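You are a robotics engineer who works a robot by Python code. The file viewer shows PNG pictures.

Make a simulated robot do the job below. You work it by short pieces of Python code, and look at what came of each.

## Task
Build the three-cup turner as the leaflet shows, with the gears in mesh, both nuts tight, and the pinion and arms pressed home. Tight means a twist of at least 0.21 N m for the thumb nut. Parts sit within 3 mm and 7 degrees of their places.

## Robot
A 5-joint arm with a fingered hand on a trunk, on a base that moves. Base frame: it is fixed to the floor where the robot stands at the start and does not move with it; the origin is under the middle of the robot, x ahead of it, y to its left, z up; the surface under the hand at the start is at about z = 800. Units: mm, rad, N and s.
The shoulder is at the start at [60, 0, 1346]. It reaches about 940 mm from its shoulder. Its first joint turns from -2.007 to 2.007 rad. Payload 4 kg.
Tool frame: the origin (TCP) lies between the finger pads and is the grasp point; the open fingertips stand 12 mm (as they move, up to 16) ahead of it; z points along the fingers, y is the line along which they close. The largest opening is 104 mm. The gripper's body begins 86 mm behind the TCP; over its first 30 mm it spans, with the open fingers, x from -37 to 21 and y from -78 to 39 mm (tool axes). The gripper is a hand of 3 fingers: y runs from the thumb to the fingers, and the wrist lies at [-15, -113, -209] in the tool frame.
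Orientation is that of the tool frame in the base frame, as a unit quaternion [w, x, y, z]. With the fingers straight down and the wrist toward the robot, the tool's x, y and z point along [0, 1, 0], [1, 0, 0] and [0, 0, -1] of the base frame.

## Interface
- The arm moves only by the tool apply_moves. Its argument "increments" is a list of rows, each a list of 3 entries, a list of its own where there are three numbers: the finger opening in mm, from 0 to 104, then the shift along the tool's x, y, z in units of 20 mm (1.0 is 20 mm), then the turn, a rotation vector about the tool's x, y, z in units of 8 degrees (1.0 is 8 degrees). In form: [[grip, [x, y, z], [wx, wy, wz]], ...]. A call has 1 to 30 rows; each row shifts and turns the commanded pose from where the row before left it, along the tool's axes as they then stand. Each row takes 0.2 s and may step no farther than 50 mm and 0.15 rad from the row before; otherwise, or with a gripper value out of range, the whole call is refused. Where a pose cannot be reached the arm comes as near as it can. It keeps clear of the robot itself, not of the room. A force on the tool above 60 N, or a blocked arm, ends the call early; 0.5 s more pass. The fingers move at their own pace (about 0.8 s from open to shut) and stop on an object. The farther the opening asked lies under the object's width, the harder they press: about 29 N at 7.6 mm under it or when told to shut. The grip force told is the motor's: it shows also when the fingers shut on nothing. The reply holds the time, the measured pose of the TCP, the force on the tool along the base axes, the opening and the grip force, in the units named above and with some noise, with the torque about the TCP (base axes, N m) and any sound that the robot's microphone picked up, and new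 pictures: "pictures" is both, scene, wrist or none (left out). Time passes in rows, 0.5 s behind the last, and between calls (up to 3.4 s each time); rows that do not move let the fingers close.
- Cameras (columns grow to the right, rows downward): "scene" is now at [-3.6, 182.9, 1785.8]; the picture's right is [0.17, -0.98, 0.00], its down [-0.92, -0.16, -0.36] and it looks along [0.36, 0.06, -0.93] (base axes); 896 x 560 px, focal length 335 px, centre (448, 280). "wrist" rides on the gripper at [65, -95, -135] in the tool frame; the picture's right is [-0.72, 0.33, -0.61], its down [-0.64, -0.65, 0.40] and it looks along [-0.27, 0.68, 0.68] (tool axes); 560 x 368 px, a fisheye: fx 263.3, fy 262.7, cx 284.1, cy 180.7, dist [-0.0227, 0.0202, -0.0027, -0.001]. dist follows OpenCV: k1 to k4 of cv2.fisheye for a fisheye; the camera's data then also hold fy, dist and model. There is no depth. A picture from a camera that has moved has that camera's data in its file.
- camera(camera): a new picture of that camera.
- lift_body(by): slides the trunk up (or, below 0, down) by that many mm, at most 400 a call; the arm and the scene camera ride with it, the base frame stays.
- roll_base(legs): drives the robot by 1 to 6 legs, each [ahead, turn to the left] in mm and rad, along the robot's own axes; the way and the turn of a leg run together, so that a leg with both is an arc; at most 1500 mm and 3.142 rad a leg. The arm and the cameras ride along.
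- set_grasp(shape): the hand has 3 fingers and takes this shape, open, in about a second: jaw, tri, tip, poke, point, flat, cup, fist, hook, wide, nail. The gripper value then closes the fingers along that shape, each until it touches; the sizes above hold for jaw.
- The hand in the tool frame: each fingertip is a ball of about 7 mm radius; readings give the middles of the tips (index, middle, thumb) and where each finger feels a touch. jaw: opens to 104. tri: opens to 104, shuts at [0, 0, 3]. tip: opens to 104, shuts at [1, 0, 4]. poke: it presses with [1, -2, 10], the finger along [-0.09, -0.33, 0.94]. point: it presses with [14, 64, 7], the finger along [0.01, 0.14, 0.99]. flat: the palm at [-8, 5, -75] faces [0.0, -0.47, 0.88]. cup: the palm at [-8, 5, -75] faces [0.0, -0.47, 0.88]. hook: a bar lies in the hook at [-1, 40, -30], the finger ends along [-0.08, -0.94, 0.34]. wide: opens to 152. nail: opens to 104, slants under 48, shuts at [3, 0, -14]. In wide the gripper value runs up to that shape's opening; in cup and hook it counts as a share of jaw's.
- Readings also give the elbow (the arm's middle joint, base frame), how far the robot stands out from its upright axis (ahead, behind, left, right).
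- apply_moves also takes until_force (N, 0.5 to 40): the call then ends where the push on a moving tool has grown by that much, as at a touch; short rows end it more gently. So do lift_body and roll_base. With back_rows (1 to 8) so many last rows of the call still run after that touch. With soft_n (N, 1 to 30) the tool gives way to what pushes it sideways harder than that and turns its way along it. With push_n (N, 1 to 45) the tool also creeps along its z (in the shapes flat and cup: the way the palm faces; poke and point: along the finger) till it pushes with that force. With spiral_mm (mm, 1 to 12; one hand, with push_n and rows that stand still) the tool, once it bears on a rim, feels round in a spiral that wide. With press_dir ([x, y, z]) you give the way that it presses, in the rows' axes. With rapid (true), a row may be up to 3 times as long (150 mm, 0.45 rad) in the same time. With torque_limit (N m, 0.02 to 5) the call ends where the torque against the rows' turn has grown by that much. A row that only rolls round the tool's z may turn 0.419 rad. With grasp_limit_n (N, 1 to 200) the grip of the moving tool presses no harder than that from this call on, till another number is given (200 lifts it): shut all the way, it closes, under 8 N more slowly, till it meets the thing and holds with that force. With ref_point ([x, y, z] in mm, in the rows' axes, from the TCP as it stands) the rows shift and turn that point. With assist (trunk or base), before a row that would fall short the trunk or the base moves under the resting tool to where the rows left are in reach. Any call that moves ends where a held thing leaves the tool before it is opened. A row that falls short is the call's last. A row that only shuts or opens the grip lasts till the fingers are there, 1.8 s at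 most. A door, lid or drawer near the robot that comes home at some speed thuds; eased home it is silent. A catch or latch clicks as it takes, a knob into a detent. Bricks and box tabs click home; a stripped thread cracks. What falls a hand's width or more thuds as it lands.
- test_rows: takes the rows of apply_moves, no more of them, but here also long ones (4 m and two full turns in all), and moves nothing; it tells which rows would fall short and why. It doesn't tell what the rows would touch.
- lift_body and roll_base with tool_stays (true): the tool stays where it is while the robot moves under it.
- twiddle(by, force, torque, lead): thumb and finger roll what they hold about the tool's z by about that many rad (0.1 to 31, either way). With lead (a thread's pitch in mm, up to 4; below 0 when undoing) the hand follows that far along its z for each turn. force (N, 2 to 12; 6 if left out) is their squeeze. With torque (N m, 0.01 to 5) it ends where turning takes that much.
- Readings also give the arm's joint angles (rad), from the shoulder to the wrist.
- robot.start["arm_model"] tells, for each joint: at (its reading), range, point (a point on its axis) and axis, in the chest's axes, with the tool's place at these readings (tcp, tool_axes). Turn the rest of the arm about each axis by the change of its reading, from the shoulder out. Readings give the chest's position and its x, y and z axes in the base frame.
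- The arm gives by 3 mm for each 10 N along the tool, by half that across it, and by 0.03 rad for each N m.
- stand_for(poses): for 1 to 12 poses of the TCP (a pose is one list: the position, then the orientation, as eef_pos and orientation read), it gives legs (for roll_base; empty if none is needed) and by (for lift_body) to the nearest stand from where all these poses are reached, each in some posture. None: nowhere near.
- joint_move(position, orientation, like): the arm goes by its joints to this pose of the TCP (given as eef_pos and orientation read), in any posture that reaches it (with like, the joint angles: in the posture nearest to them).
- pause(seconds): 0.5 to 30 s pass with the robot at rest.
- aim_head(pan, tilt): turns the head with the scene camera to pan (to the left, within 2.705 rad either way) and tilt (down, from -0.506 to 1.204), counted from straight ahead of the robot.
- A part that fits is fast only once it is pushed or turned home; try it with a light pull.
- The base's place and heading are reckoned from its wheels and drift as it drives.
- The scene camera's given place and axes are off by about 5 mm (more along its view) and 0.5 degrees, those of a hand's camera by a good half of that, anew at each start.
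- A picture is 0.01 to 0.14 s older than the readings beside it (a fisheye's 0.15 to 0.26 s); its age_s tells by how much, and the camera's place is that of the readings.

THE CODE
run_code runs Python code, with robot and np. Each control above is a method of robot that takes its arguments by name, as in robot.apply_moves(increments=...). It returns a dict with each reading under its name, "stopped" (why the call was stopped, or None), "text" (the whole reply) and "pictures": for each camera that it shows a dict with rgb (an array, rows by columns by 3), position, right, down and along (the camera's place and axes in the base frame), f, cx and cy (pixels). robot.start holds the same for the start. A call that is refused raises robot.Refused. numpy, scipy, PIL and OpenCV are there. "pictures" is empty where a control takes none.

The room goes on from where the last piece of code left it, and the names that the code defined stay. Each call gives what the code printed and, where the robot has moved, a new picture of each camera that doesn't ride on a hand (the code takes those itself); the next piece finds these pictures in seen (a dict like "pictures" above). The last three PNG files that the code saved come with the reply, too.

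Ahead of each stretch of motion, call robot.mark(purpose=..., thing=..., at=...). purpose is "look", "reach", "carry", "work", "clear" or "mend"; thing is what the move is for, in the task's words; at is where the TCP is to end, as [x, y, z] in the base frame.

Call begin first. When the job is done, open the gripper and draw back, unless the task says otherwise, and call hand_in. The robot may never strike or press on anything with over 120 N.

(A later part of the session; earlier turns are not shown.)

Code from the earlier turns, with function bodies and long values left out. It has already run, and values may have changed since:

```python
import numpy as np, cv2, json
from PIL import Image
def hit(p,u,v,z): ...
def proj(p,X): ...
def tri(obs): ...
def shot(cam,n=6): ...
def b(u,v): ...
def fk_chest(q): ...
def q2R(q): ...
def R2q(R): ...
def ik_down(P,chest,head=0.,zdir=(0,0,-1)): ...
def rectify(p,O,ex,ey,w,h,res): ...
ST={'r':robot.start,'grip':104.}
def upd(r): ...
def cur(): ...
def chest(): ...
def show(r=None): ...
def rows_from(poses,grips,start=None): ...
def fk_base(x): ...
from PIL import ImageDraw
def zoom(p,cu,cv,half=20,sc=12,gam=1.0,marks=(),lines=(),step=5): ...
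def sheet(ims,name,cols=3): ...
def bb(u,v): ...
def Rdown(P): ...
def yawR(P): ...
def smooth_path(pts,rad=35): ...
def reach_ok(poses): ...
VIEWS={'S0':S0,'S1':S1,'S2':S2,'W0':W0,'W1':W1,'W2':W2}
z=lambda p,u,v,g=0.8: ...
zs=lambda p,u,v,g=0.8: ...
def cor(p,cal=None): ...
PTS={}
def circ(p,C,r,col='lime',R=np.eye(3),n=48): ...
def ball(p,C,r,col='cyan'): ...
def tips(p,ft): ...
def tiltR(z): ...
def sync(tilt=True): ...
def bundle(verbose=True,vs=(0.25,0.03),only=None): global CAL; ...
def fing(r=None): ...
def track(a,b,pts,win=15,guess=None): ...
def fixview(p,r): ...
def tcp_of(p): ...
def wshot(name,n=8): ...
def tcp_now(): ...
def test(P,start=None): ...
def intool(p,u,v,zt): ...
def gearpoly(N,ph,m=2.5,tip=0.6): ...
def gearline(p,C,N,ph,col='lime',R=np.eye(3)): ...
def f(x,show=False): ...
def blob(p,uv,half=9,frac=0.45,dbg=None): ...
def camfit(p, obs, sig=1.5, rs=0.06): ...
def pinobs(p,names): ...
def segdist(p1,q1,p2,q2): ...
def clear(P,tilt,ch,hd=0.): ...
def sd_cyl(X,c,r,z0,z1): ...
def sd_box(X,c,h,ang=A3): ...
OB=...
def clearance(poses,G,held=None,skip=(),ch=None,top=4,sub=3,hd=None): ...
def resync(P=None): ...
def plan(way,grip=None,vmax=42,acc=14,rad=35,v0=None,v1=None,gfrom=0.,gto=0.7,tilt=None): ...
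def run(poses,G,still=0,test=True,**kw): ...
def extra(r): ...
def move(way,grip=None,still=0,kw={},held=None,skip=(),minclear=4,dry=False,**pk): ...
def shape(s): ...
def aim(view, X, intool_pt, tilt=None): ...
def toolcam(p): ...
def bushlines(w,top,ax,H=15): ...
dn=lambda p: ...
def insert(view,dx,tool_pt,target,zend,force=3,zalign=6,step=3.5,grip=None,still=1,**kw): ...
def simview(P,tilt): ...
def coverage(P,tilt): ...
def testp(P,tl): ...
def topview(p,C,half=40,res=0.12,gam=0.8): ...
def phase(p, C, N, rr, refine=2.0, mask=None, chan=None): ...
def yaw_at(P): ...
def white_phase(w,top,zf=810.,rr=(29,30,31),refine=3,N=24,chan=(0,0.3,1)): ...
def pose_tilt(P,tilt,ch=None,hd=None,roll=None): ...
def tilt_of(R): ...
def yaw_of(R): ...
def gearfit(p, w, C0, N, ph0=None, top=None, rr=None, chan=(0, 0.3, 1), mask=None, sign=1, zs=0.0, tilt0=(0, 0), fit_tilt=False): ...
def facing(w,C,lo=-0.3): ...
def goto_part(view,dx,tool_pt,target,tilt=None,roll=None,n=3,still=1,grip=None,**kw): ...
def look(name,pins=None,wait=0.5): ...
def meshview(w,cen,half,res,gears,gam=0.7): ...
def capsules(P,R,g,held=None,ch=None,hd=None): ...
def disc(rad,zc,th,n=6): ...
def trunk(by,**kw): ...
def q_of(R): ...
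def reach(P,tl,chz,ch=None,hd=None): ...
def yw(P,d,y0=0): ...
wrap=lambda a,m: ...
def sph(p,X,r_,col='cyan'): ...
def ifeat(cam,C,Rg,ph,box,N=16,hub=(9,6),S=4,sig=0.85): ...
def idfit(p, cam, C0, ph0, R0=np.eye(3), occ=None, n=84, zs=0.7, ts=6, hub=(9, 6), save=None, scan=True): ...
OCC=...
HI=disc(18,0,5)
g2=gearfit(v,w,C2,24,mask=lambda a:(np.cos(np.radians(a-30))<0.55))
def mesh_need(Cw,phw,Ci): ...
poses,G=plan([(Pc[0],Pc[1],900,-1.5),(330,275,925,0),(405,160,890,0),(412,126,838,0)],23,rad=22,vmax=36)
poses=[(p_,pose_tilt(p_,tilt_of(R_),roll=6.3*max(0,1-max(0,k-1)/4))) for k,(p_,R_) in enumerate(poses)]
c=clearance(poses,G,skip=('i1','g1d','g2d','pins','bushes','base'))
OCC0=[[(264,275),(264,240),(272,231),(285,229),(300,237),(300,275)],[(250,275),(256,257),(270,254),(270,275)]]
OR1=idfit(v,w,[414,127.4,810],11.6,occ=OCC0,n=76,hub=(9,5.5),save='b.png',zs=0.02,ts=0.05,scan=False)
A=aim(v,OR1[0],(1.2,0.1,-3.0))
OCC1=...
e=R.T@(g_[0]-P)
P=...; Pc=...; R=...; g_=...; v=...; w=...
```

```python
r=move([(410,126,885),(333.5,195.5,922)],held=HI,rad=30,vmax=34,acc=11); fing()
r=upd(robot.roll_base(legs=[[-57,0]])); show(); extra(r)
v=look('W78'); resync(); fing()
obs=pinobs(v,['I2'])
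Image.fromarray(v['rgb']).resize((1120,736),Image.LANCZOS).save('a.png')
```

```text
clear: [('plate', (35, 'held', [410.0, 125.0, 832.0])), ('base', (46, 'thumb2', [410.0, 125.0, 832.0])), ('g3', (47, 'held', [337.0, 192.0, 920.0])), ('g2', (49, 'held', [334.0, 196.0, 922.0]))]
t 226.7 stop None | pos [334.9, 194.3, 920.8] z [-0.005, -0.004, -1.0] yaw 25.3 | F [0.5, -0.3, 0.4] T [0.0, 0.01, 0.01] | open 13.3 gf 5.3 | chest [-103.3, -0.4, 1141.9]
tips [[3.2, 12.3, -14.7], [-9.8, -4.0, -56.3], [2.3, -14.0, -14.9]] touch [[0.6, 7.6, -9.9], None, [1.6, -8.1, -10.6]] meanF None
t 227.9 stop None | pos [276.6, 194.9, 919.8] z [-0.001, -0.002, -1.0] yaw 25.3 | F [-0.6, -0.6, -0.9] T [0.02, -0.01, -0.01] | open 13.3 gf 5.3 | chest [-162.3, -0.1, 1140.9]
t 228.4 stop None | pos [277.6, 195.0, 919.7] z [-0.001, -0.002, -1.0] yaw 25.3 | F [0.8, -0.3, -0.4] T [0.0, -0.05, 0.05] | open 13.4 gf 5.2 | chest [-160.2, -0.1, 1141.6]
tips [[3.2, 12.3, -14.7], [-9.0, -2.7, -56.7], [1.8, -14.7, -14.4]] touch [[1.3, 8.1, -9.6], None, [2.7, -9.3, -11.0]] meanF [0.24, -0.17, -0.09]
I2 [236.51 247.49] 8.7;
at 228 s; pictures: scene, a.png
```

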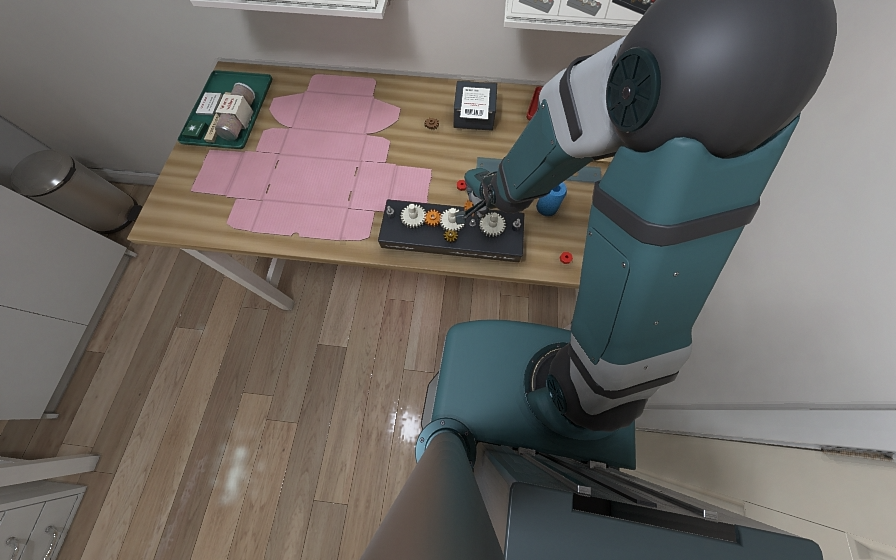

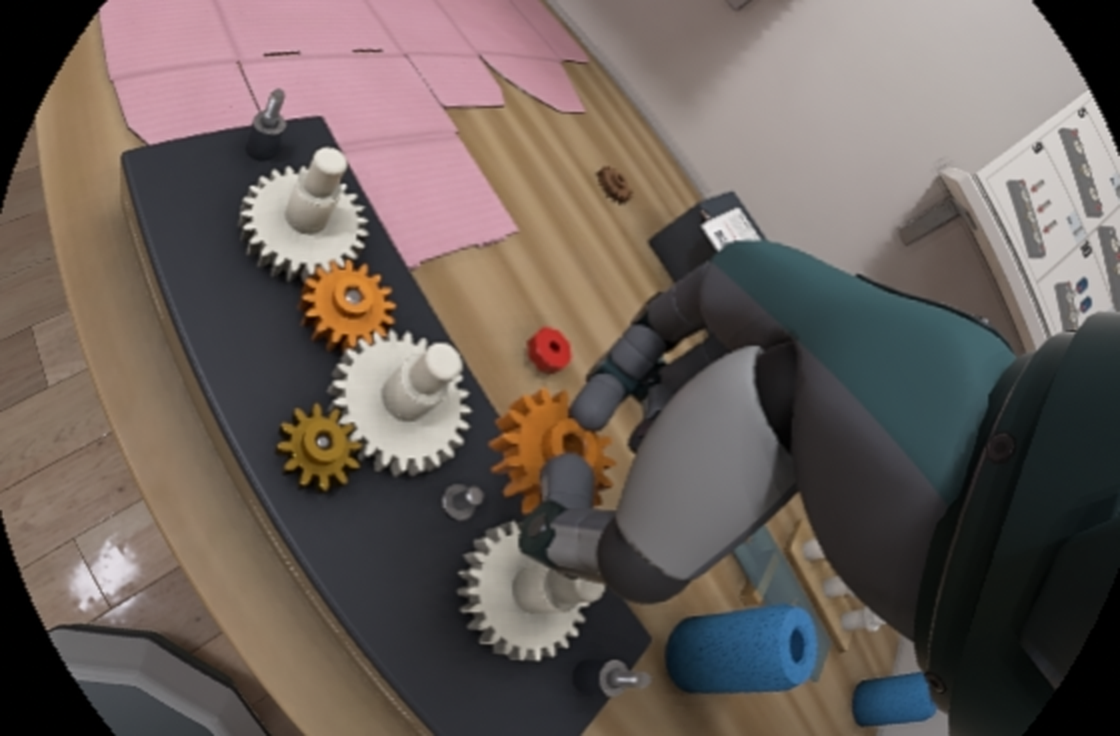

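```python
w=cor(v)
print([ (k,proj(w,PTS[k]).round(1)) for k in('SL','SR','I1','M')])
obs=pinobs(v,['I2','I1'])
w,dx=camfit(v,obs,sig=3,rs=0.2)
g2=gearfit(v,w,np.array([274,244.9,859.3]),24,mask=lambda a:np.cos(np.radians(a-20))<0.9)
g3=gearfit(v,w,np.array([279.2,144.6,859.3]),24,mask=lambda a:np.cos(np.radians(a-15))<0.35)
g1=gearfit(v,w,np.array([268.6,345.1,859.3]),24,mask=lambda a:np.cos(np.radians(a-45))<0.85)
print(mesh_need(g2[0],g2[2],PTS['I2']),mesh_need(g3[0],g3[2],PTS['I2']))
P,R=tcp_of(v); Pt=P+dx[:3]
g_=idfit(v,w,Pt+R@[1.6,0.3,-5],2,occ=OCC,hub=(9,5.5),zs=0.05,save='b.png'); bt=g_[0]-g_[1]@[0,0,10]; print(R.T@(g_[0]-Pt),'bottom',bt,R.T@(bt-Pt))
i1=idfit(v,w,[271.2,295,860],0,hub=(9,5.5),zs=0.5,n=64)
meshview(w,np.array([274,245,859.3]),140,0.18,[(g1[0],24,g1[2],'lime'),(g2[0],24,g2[2],'lime'),(g3[0],24,g3[2],'lime'),(PTS['I2'],16,g_[2],'red')]).crop((0,450,1555,1300)).save('a.png')
```

```text
[('SL', array([139.2,  45.6])), ('SR', array([321.7, 339.7])), ('I1', array([176.9, 147.2])), ('M', array([161.9, 219.8]))]
I2 [236.51 247.49] 8.7; I1 [176.45 146.93] 13.6; cam shift [ 1.12  0.02 -0.47 -0.14 -0.02  0.23] res px [ 0.2 -0.1 -0.2  0.1]
gear centre [273.58 245.21] z 859.3 tilt deg [0. 0.] phase 11.7 amp 42.4
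gear centre [279.08 145.04] z 859.3 tilt deg [0. 0.] phase 10.9 amp 32.3
gear centre [268.3  343.23] z 859.3 tilt deg [0. 0.] phase 13.3 amp 42.2
2.1840511590748406 2.0768926924501727
idler [278.41 196.88 924.3 ] tilt [-1.2 -3.2] phase 5.2 rms 8.6
[ 1.66  0.57 -5.01] bottom [278.98 196.67 914.32] [1.25 0.99 4.97]
idler [270.51 294.19 860.02] tilt [-1.7 -0.7] phase 21.8 rms 28.9
at 228 s; pictures: b.png, a.png
```

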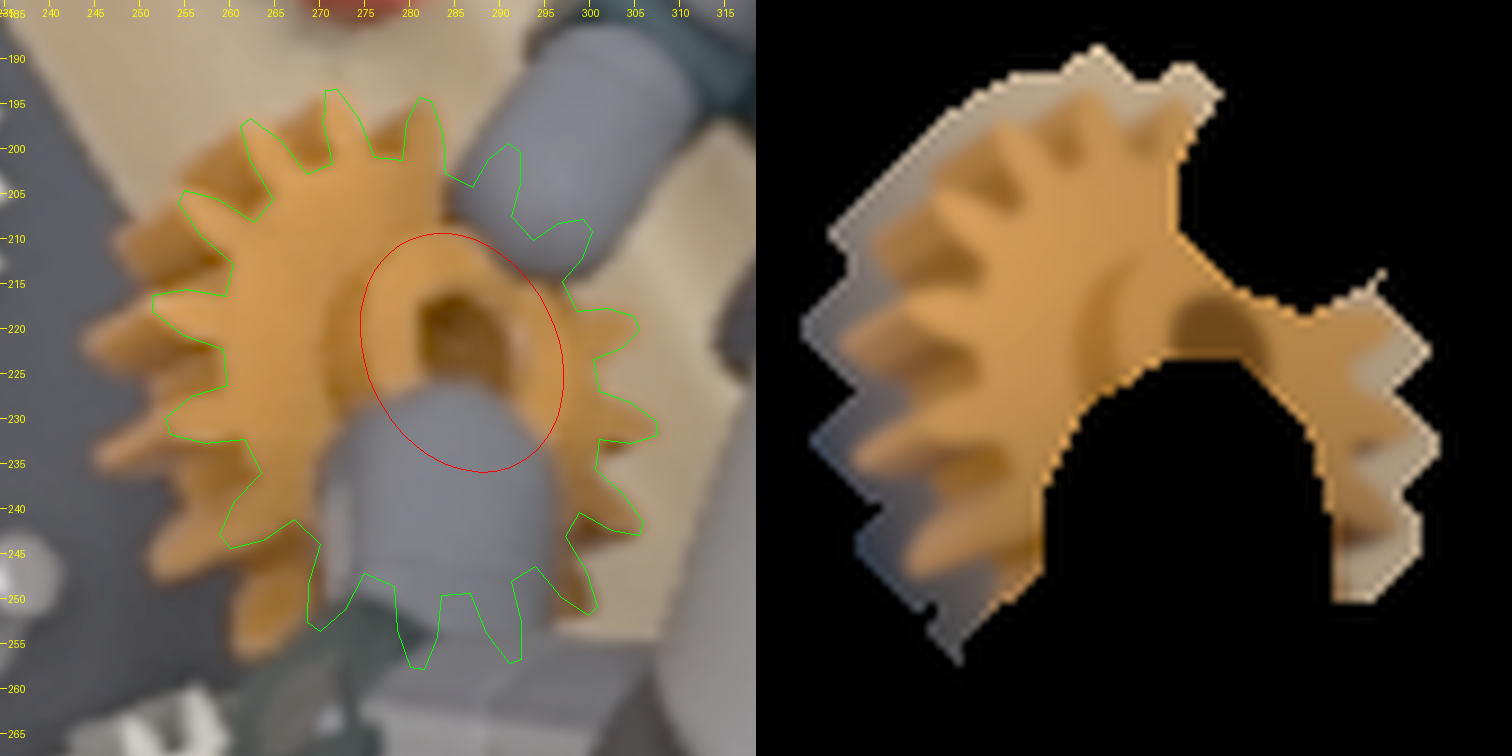

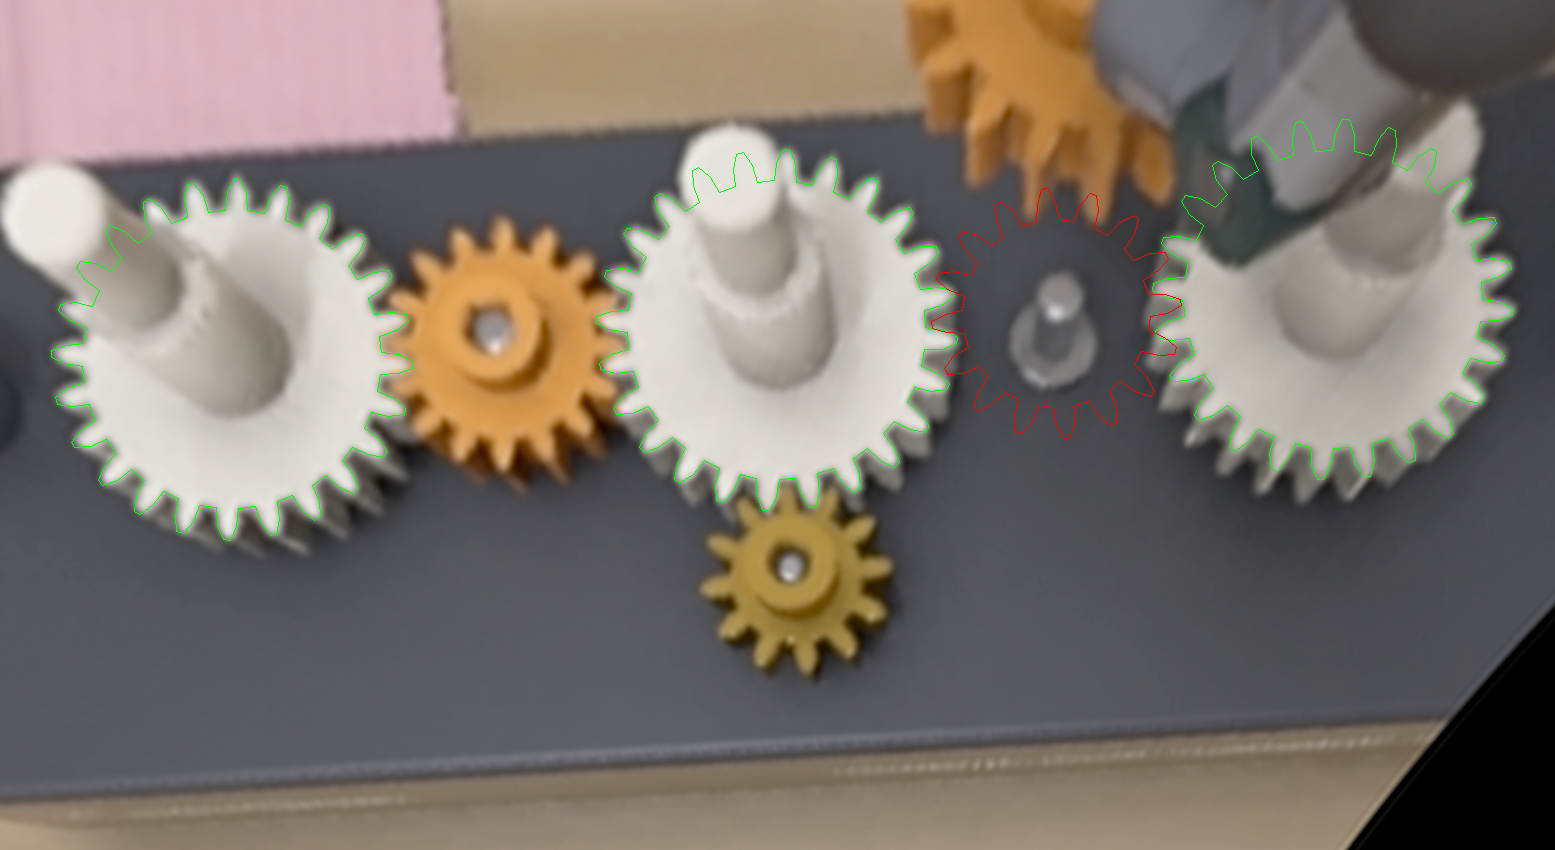

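```python
IB=np.array([1.3,0.7,4.9])
print(ST['tilt'],ST['roll'],ST['cmd'][0])
w78=w
goto_part(v,dx,IB,[276.55,194.85,867.5],tilt=0,roll=3.4,n=7,still=3); fing()
v=wshot('W79'); w=cor(v)
ga=gearfit(v,w,g2[0],24,mask=lambda a:np.cos(np.radians(a-310))<0.55)
gb=gearfit(v,w,g3[0],24,mask=lambda a:np.cos(np.radians(a-215))>0.1)
w,dx=camfit(v,[(g2[0],proj(w,ga[0])),(g3[0],proj(w,gb[0]))],sig=2,rs=0.1)
P,R=tcp_of(v); Pt=P+dx[:3]
g_=idfit(v,w,Pt+R@[1.6,0.3,-5],2,occ=OCC,hub=(9,5.5),zs=0.05,save='b.png'); bt=g_[0]-g_[1]@[0,0,10]; print(R.T@(g_[0]-Pt),'bottom',bt,R.T@(bt-Pt))
Image.fromarray(v['rgb']).resize((1120,736),Image.LANCZOS).save('a.png')
```

```text
0.0 0.0 [277.6 195.  919.7]
t 230.5 stop None | pos [276.4, 192.1, 872.4] z [-0.013, 0.031, -0.999] yaw 22.3 | F [-0.3, -0.5, -0.1] T [0.0, 0.02, 0.0] | open 13.0 gf 4.8 | chest [-160.3, -0.1, 1141.6]
tips [[3.2, 12.3, -14.7], [-9.0, -2.7, -56.7], [1.8, -14.7, -14.4]] touch [[1.9, 8.0, -10.5], None, [0.7, -10.2, -10.9]] meanF [0.27, -0.09, 0.07]
gear centre [272.85 244.48] z 859.3 tilt deg [0. 0.] phase 11.5 amp 38.0
gear centre [278.36 143.8 ] z 859.3 tilt deg [0. 0.] phase 9.8 amp 22.4
cam shift [ 1.22  0.86 -0.69  0.01 -0.    0.01] res px [ 0.  0. -0. -0.]
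idler [277.21 194.58 876.9 ] tilt [ 1.1 -2.5] phase 2.3 rms 18.8
[ 1.7   0.2  -5.02] bottom [277.64 194.78 866.92] [1.38 0.69 4.96]
at 231 s; pictures: scene, b.png, a.png
```

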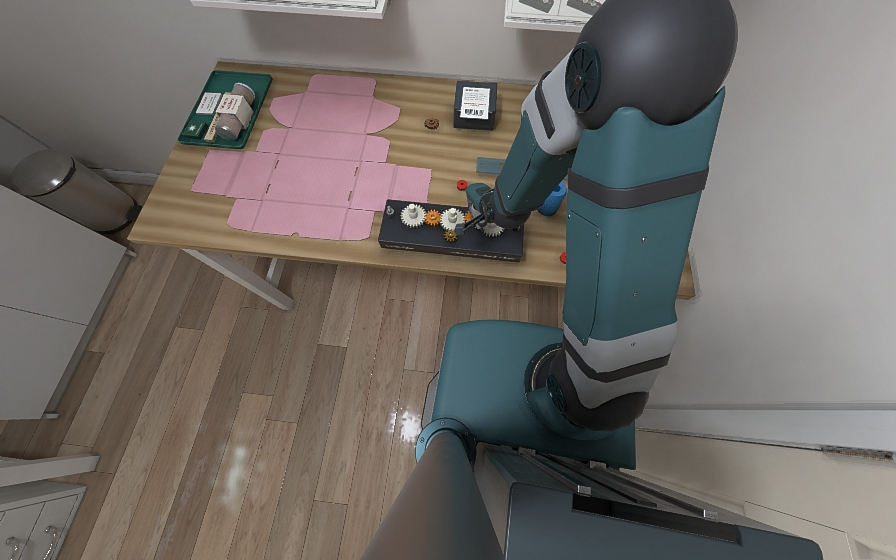

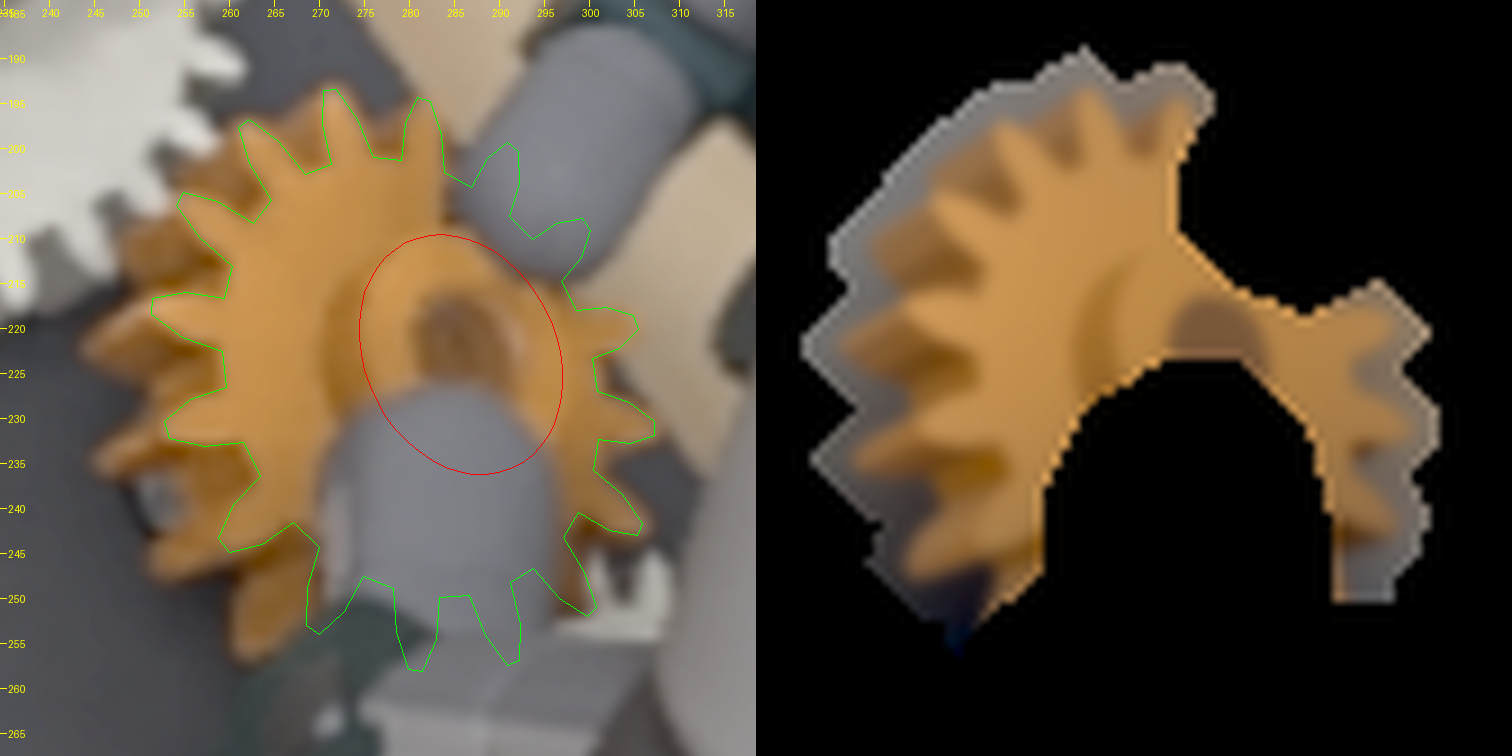

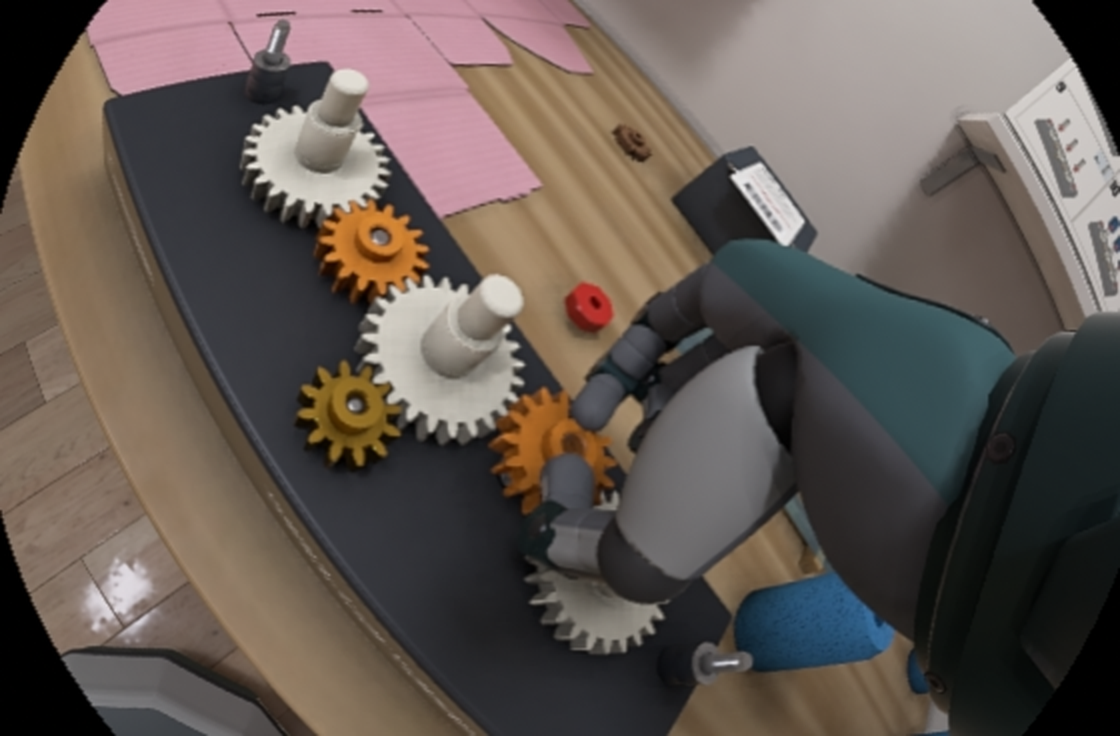

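```python
IB=np.array([1.4,0.55,4.9])
r=insert(v,dx,IB,[276.55,194.85,863.9],849.5,force=2.5,zalign=0.8,step=2.3,still=1); fing()
v=look('W80'); w=cor(v)
ga=gearfit(v,w,g2[0],24,mask=lambda a:np.cos(np.radians(a-310))<0.55)
w,dx=camfit(v,[(g2[0],proj(w,ga[0]))],sig=2,rs=0.1)
P,R=tcp_of(v); Pt=P+dx[:3]; print(Pt, Pt+R@IB)
Image.fromarray((255*(v['rgb'][120:368,160:400]/255.)**0.7).astype(np.uint8)).resize((1200,1240),Image.LANCZOS).save('a.png')
```

```text
bore [277.51 194.74 866.97] delta [-0.96  0.11 -3.07]
t 232.0 stop stopped in row 5: the force on the tool changed by as much as was asked; the commanded pose now lies on the row's line, as far along as the tool got | pos [273.7, 193.0, 868.1] z [-0.017, 0.033, -0.999] yaw 22.3 | F [0.7, 0.0, 0.0] T [-0.01, 0.0, 0.02] | open 13.1 gf 5.6 | chest [-160.3, -0.1, 1141.6]
   >> stopped in row 5: the force on the tool changed by as much as was asked; the commanded pose now lies on the row's line, as far along as the tool got
tips [[3.2, 12.3, -14.7], [-9.0, -2.7, -56.7], [1.8, -14.7, -14.4]] touch [[0.8, 8.0, -9.2], None, [1.4, -10.1, -9.5]] meanF None
t 232.5 stop None | pos [273.7, 193.0, 868.1] z [-0.017, 0.033, -0.999] yaw 22.3 | F [-0.2, -0.2, -0.1] T [0.02, -0.03, -0.01] | open 13.1 gf 5.3 | chest [-160.2, -0.1, 1141.6]
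gear centre [272.64 245.57] z 859.3 tilt deg [0. 0.] phase 11.4 amp 38.0
cam shift [ 0.61 -0.43  0.38 -0.   -0.01 -0.  ] res px [ 0. -0.]
[274.35 192.64 868.35] [274.26 194.3  863.5 ]
at 232 s; pictures: scene, a.png
```

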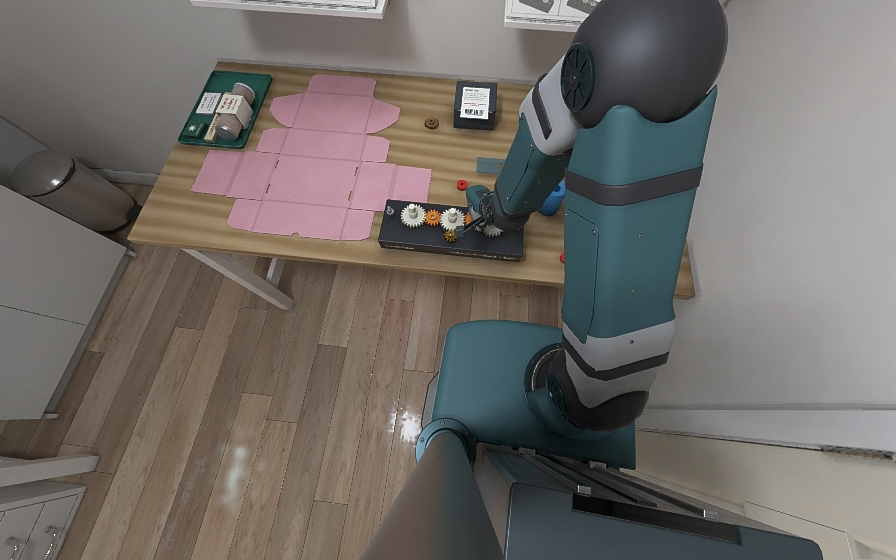

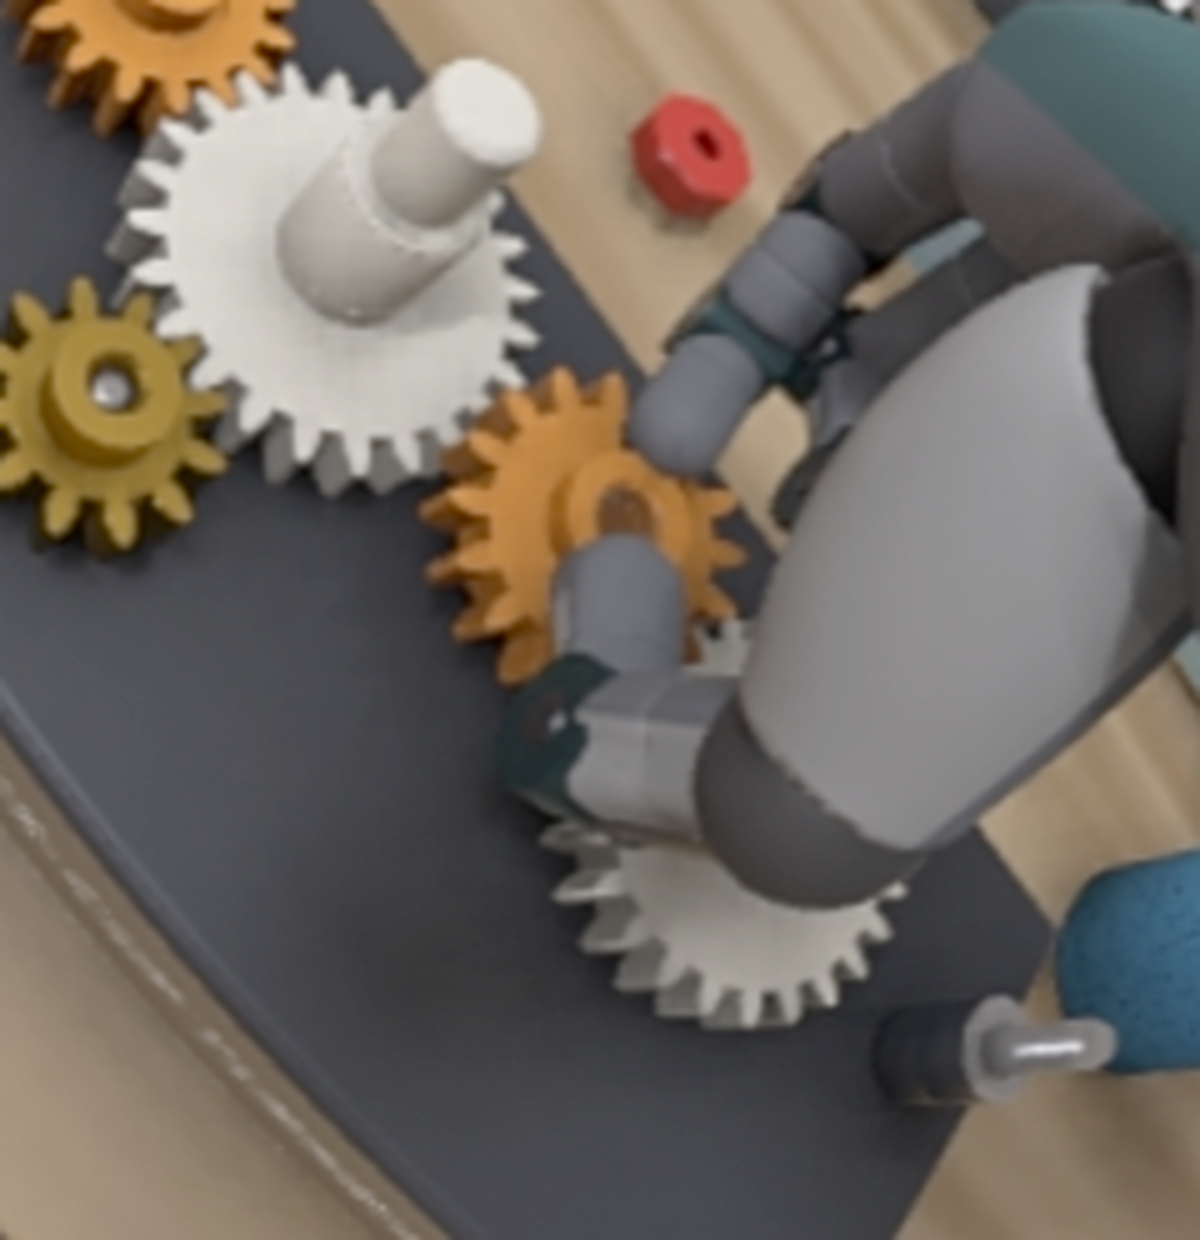

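```python
v78=VIEWS['W78']
def track(va,wa,vb,X,half=9,wb=None):
    # pixel of point X in view vb, by matching the patch of view va rectified on the level plane through X
    wb=cor(vb) if wb is None else wb; X=np.array(X,float); res=0.15
    g=lambda p,w_,h:rectify({**w_,'rgb':p['rgb']},(X[0]+h,X[1]+h,X[2]),(0,-1,0),(-1,0,0),2*h,2*h,res).astype(np.float32)
    A=g(va,wa,half); B=g(vb,wb,half+6); c=cv2.matchTemplate(B,A,cv2.TM_CCOEFF_NORMED); k=np.unravel_index(c.argmax(),c.shape)
    d=np.array([6-k[0]*res,6-k[1]*res,0]); print('track',X.round(0),d[:2].round(2),round(float(c.max()),2)); return (X,proj(wb,X+d))
REF=[(229.5,242.6,865.3),(271.2,295,865.5)]
for nm in('W79','W80'):
    vb=VIEWS[nm]
    obs=[track(v78,w78,vb,X,8) for X in REF]+[track(v78,w78,vb,(*g2[0][:2],899.3),6.5),track(v78,w78,vb,(282.4,85.4,867),8)]
    ga=gearfit(vb,cor(vb),g2[0],24,mask=lambda a:np.cos(np.radians(a-310))<0.55)
    w,dx=camfit(vb,obs[:2]+[(g2[0],proj(cor(vb),ga[0]))],sig=2,rs=0.1)
    P,R=tcp_of(vb); Pt=P+dx[:3]
    g_=idfit(vb,w,Pt+R@[1.6,0.3,-5],2,occ=OCC,hub=(9,5.5),zs=0.05,scan=False); bt=g_[0]-g_[1]@[0,0,10]; print(nm,Pt,R.T@(g_[0]-Pt),'bottom',bt,R.T@(bt-Pt))
print(ST['cmd'][0])
```

```text
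track [230. 243. 865.] [-0.9 -0.6] 0.97
track [271. 295. 866.] [-0.9  -0.75] 0.97
track [274. 245. 899.] [-0.75 -0.9 ] 0.95
track [282.  85. 867.] [-1.05 -1.35] 0.92
gear centre [272.85 244.48] z 859.3 tilt deg [0. 0.] phase 11.5 amp 38.0
cam shift [0.84 0.6  0.02 0.02 0.   0.02] res px [ 0.1  0.   0.  -0.1 -0.2  0. ]
idler [276.83 194.35 877.61] tilt [ 0.9 -2.6] phase 2.2 rms 18.8
W79 [277.22 192.83 872.54] [ 1.72  0.21 -5.01] bottom [277.29 194.51 867.62] [1.36 0.71 4.97]
track [230. 243. 865.] [-1.35  0.45] 0.96
track [271. 295. 866.] [-0.9  0.6] 0.97
track [274. 245. 899.] [-0.45  0.45] 0.95
track [282.  85. 867.] [-1.35 -1.5 ] 0.89
gear centre [272.64 245.57] z 859.3 tilt deg [0. 0.] phase 11.4 amp 38.0
cam shift [ 1.64 -0.26 -0.74 -0.01  0.01  0.04] res px [ 0.2  0.  -0.1 -0.  -0.1  0. ]
idler [274.55 194.33 872.3 ] tilt [ 0.4 -9. ] phase 1.5 rms 16.1
W80 [275.38 192.8  867.24] [ 1.9 -0.2 -5. ] bottom [276.11 194.39 862.42] [1.02 1.29 4.85]
[273.7 193.  868.1]
at 232 s; pictures: none, as the robot has not moved
```

```python
Pc=ST['cmd'][0]+[1.7,0.5,0]
Ps=[Pc+[0,0,0.3]]+[Pc+[0,0,-k] for k in (1,2.5,4.5,6.5,8.5,10.5,12.5,14)]
r=run([(P_,pose_tilt(P_,ST['tilt'])) for P_ in Ps],[0]*len(Ps),still=1,until_force=3); fing()
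v=look('W81'); w=cor(v)
obs=[track(v78,w78,v,X,8) for X in REF]
ga=gearfit(v,w,g2[0],24,mask=lambda a:np.cos(np.radians(a-310))<0.55)
w,dx=camfit(v,obs+[(g2[0],proj(w,ga[0]))],sig=2,rs=0.1)
P,R=tcp_of(v); Pt=P+dx[:3]; print(Pt, Pt+R@IB)
g_=idfit(v,w,Pt+R@[1.6,0.3,-5],2,occ=OCC,hub=(9,5.5),zs=0.1,scan=False)
Image.fromarray((255*(v['rgb'][120:368,160:400]/255.)**0.7).astype(np.uint8)).resize((1200,1240),Image.LANCZOS).save('a.png')
```

```text
t 234.5 stop stopped in row 8: the force on the tool changed by as much as was asked; the commanded pose now lies on the row's line, as far along as the tool got | pos [276.3, 192.9, 860.8] z [-0.014, 0.029, -0.999] yaw 22.3 | F [0.6, -0.6, 0.9] T [-0.01, 0.0, -0.02] | open 13.0 gf 4.8 | chest [-160.1, -0.2, 1141.6]
   >> stopped in row 8: the force on the tool changed by as much as was asked; the commanded pose now lies on the row's line, as far along as the tool got
tips [[3.2, 12.3, -14.7], [-9.0, -2.7, -56.7], [2.9, -15.0, -14.6]] touch [[1.2, 7.7, -8.9], None, [1.1, -9.0, -8.3]] meanF None
t 235.0 stop None | pos [276.2, 192.9, 860.8] z [-0.014, 0.029, -0.999] yaw 22.3 | F [1.7, -0.6, 0.6] T [-0.01, 0.01, -0.01] | open 13.0 gf 5.3 | chest [-160.2, -0.2, 1141.6]
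track [230. 243. 865.] [-1.2  -0.15] 0.96
track [271. 295. 866.] [-0.75  0.15] 0.97
gear centre [272.88 245.06] z 859.3 tilt deg [0. 0.] phase 11.7 amp 39.0
cam shift [ 1.61  0.35 -0.93  0.    0.01  0.02] res px [ 0.2 -0.  -0.1 -0.  -0.1  0.1]
[277.83 193.38 859.85] [277.74 195.03 855.  ]
idler [276.52 194.75 864.87] tilt [-4.  -7.8] phase 22.4 rms 17.0
at 235 s; pictures: scene, a.png
```

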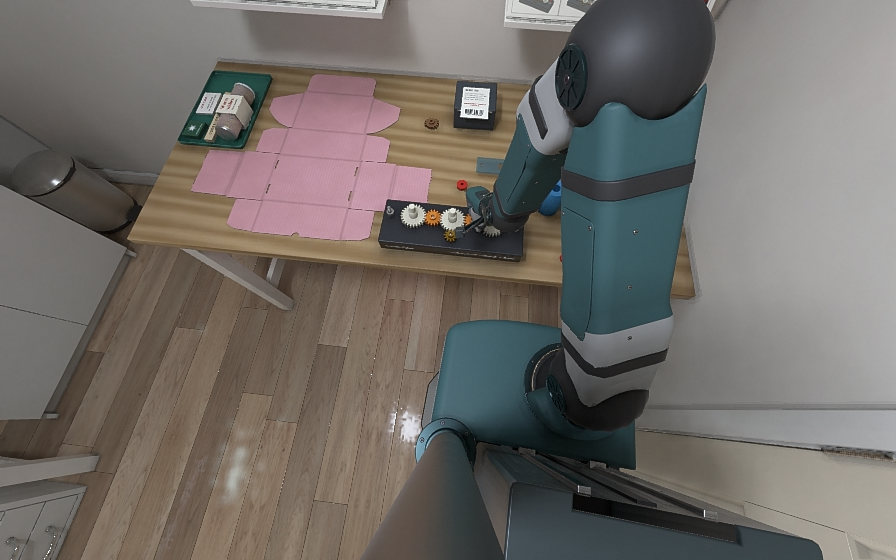

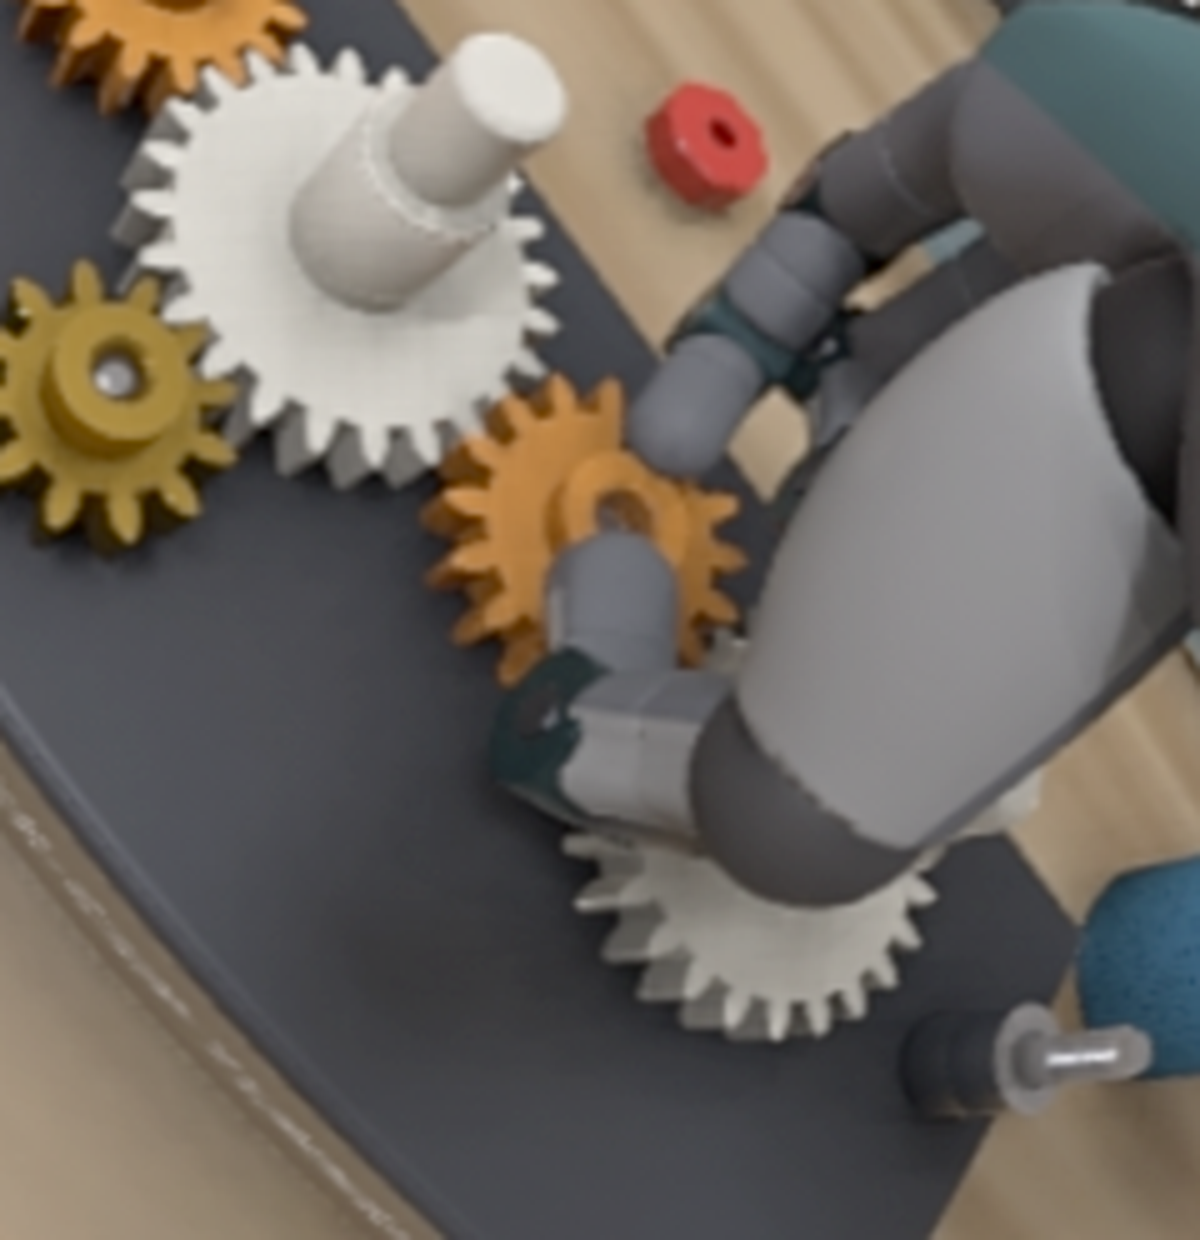

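```python
r=run([ST['cmd']],[22],still=1); fing()
v=wshot('W82'); w=cor(v)
obs=[track(v78,w78,v,X,8) for X in REF]
w,dx=camfit(v,obs,sig=2,rs=0.1)
C0=np.array([276.55,194.85,860])
g_=idfit(v,w,C0,2,occ=OCC1,hub=(9,5.5),zs=1,scan=False,save='b.png')
Image.fromarray((255*(v['rgb'][120:368,160:400]/255.)**0.7).astype(np.uint8)).resize((1200,1240),Image.LANCZOS).save('a.png')
```

```text
t 236.5 stop None | pos [276.2, 192.8, 860.8] z [-0.014, 0.029, -0.999] yaw 22.3 | F [-0.3, -0.1, -0.9] T [0.03, -0.01, -0.01] | open 22.9 gf 0.1 | chest [-160.3, -0.1, 1141.6]
tips [[1.5, 17.9, -14.1], [-8.6, -3.3, -48.6], [3.2, -18.6, -14.8]] touch None meanF [-0.03, -0.15, -0.02]
track [230. 243. 865.] [-1.05 -0.15] 0.96
track [271. 295. 866.] [-0.6   0.15] 0.97
cam shift [ 1.41  0.33 -0.79 -0.01  0.    0.02] res px [ 0.1 -0.  -0.1  0. ]
idler [276.93 194.45 859.44] tilt [-0.1 -0.1] phase 0.9 rms 21.3
at 237 s; pictures: scene, b.png, a.png
```

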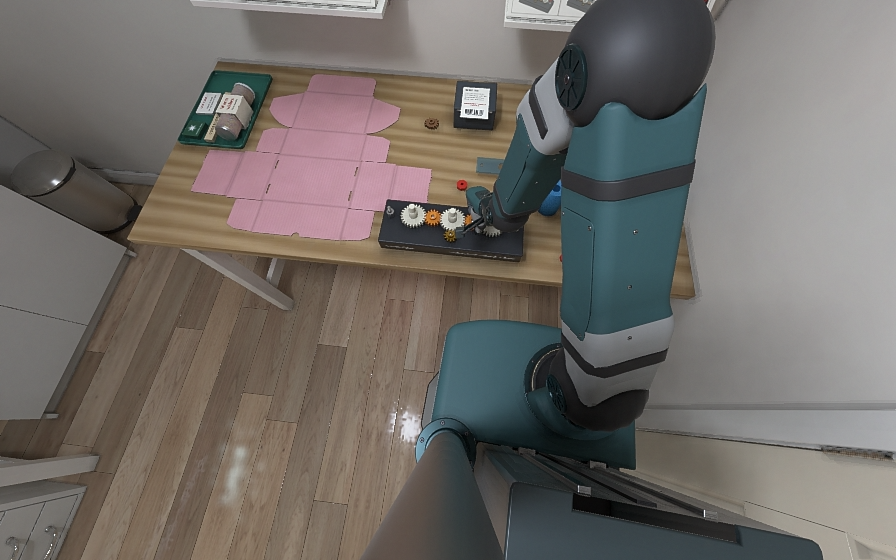

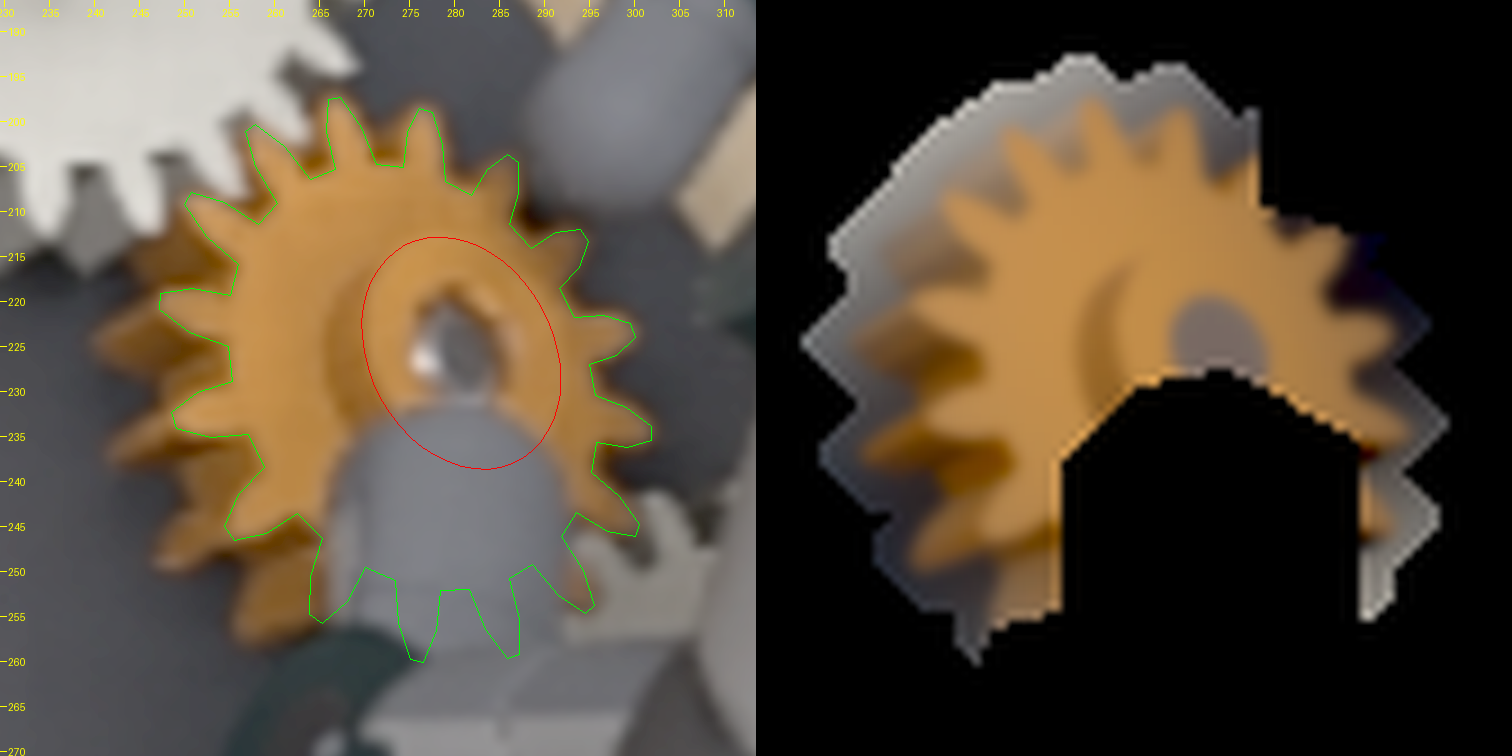

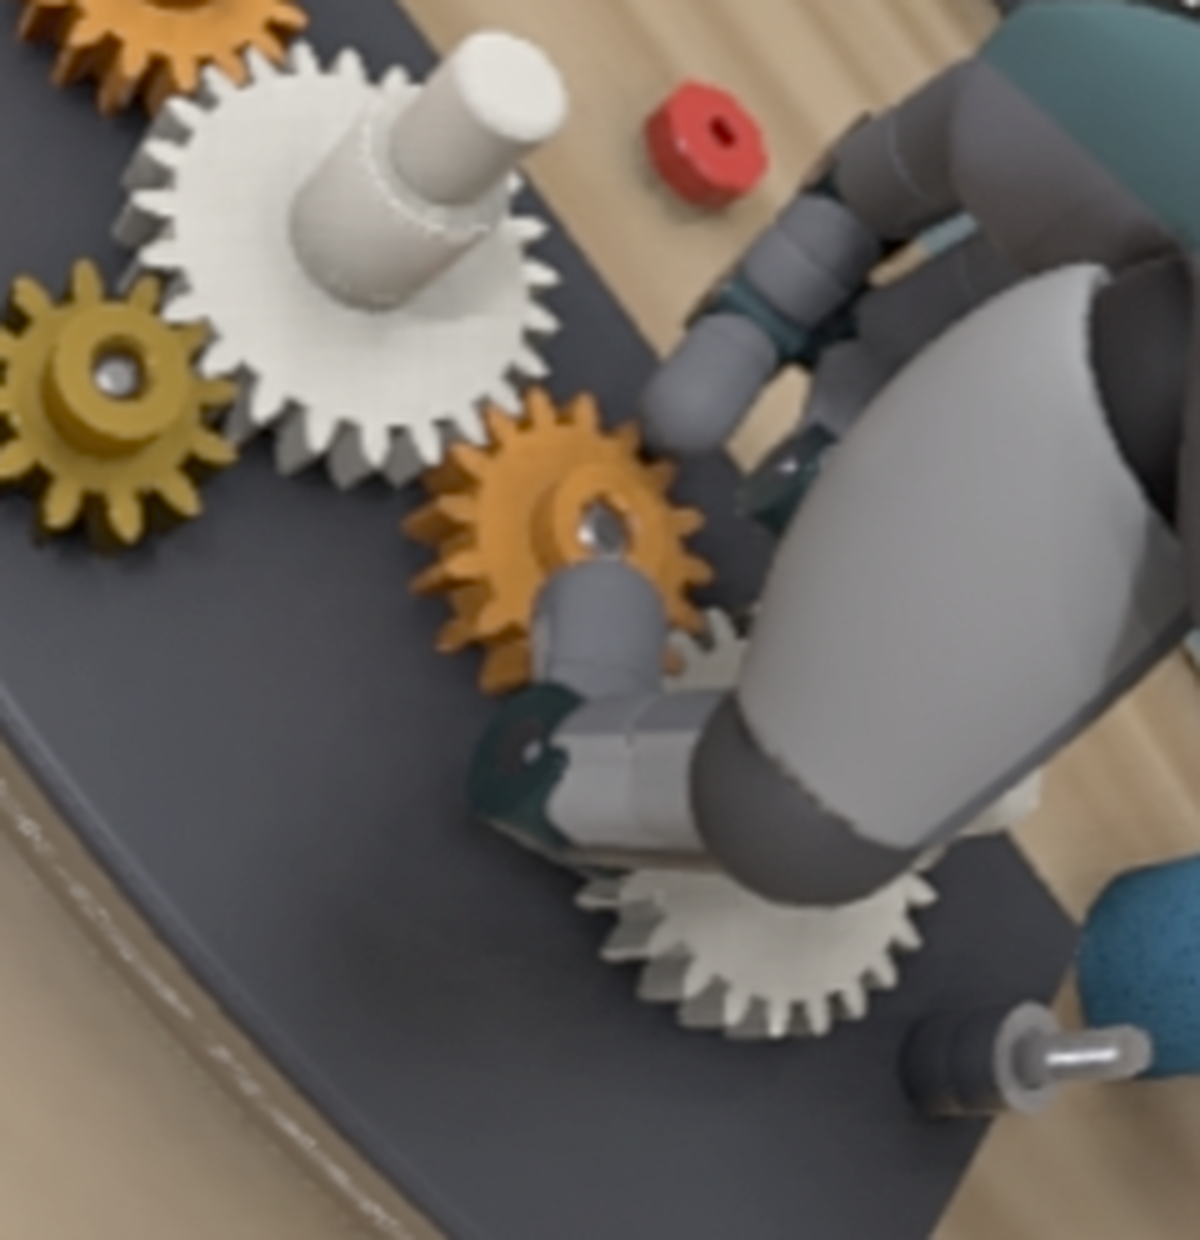

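```python
OB['i2']=('c',(276.55,194.85),22.5,850,860)
S8=shot('scene',8); VIEWS['S8']=S8
ims=[]
for k in ['S6','W75','W78','W72']:
    p=cor(VIEWS[k]); im=rectify(p,(560,240,820),(0,-1,0),(-1,0,0),400,120,0.25); im=Image.fromarray((255*(im/255.)**0.8).astype(np.uint8)); d=ImageDraw.Draw(im)
    for y_ in range(-140,240,20): d.line([(240-y_)*4,0,(240-y_)*4,8],fill='yellow'); d.text(((240-y_)*4-8,9),str(y_),fill='yellow')
    for x_ in range(450,560,10): d.line([0,(560-x_)*4,8,(560-x_)*4],fill='yellow'); d.text((9,(560-x_)*4-5),str(x_),fill='yellow')
    ims.append(im)
sheet(ims[:2],'a.png',1); sheet(ims[2:],'b.png',1)
print([(k,VIEWS[k]['P'].round(0).tolist()) for k in VIEWS if k.startswith('W') and 'P' in VIEWS[k] and VIEWS[k]['P'][0]>380 and VIEWS[k]['P'][1]<150])
```

```text
[('W0', [453.0, 29.0, 1022.0]), ('W2', [600.0, 112.0, 885.0]), ('W3', [600.0, 106.0, 824.0]), ('W4', [598.0, 109.0, 821.0]), ('W5', [598.0, 108.0, 823.0]), ('W6', [601.0, 109.0, 821.0]), ('W7', [601.0, 110.0, 822.0]), ('W8', [603.0, 110.0, 839.0]), ('W9', [603.0, 110.0, 839.0]), ('W10', [603.0, 110.0, 839.0]), ('W11', [608.0, 110.0, 800.0]), ('W12', [605.0, 109.0, 793.0]), ('W13', [606.0, 109.0, 814.0]), ('W21', [738.0, -99.0, 847.0]), ('W22', [742.0, -100.0, 813.0]), ('W23', [742.0, -100.0, 814.0]), ('W24', [737.0, -101.0, 834.0]), ('W28', [768.0, -160.0, 841.0]), ('W29', [770.0, -163.0, 815.0]), ('W30', [769.0, -161.0, 814.0]), ('W31', [766.0, -161.0, 835.0]), ('W50', [392.0, -203.0, 877.0]), ('W51', [389.0, -206.0, 846.0]), ('W54', [785.0, -253.0, 872.0]), ('W55', [780.0, -256.0, 845.0]), ('W56', [781.0, -256.0, 861.0]), ('W75', [411.0, 127.0, 838.0]), ('W76', [411.0, 124.0, 807.0]), ('W77', [411.0, 123.0, 827.0])]
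at 237 s; pictures: a.png, b.png
```

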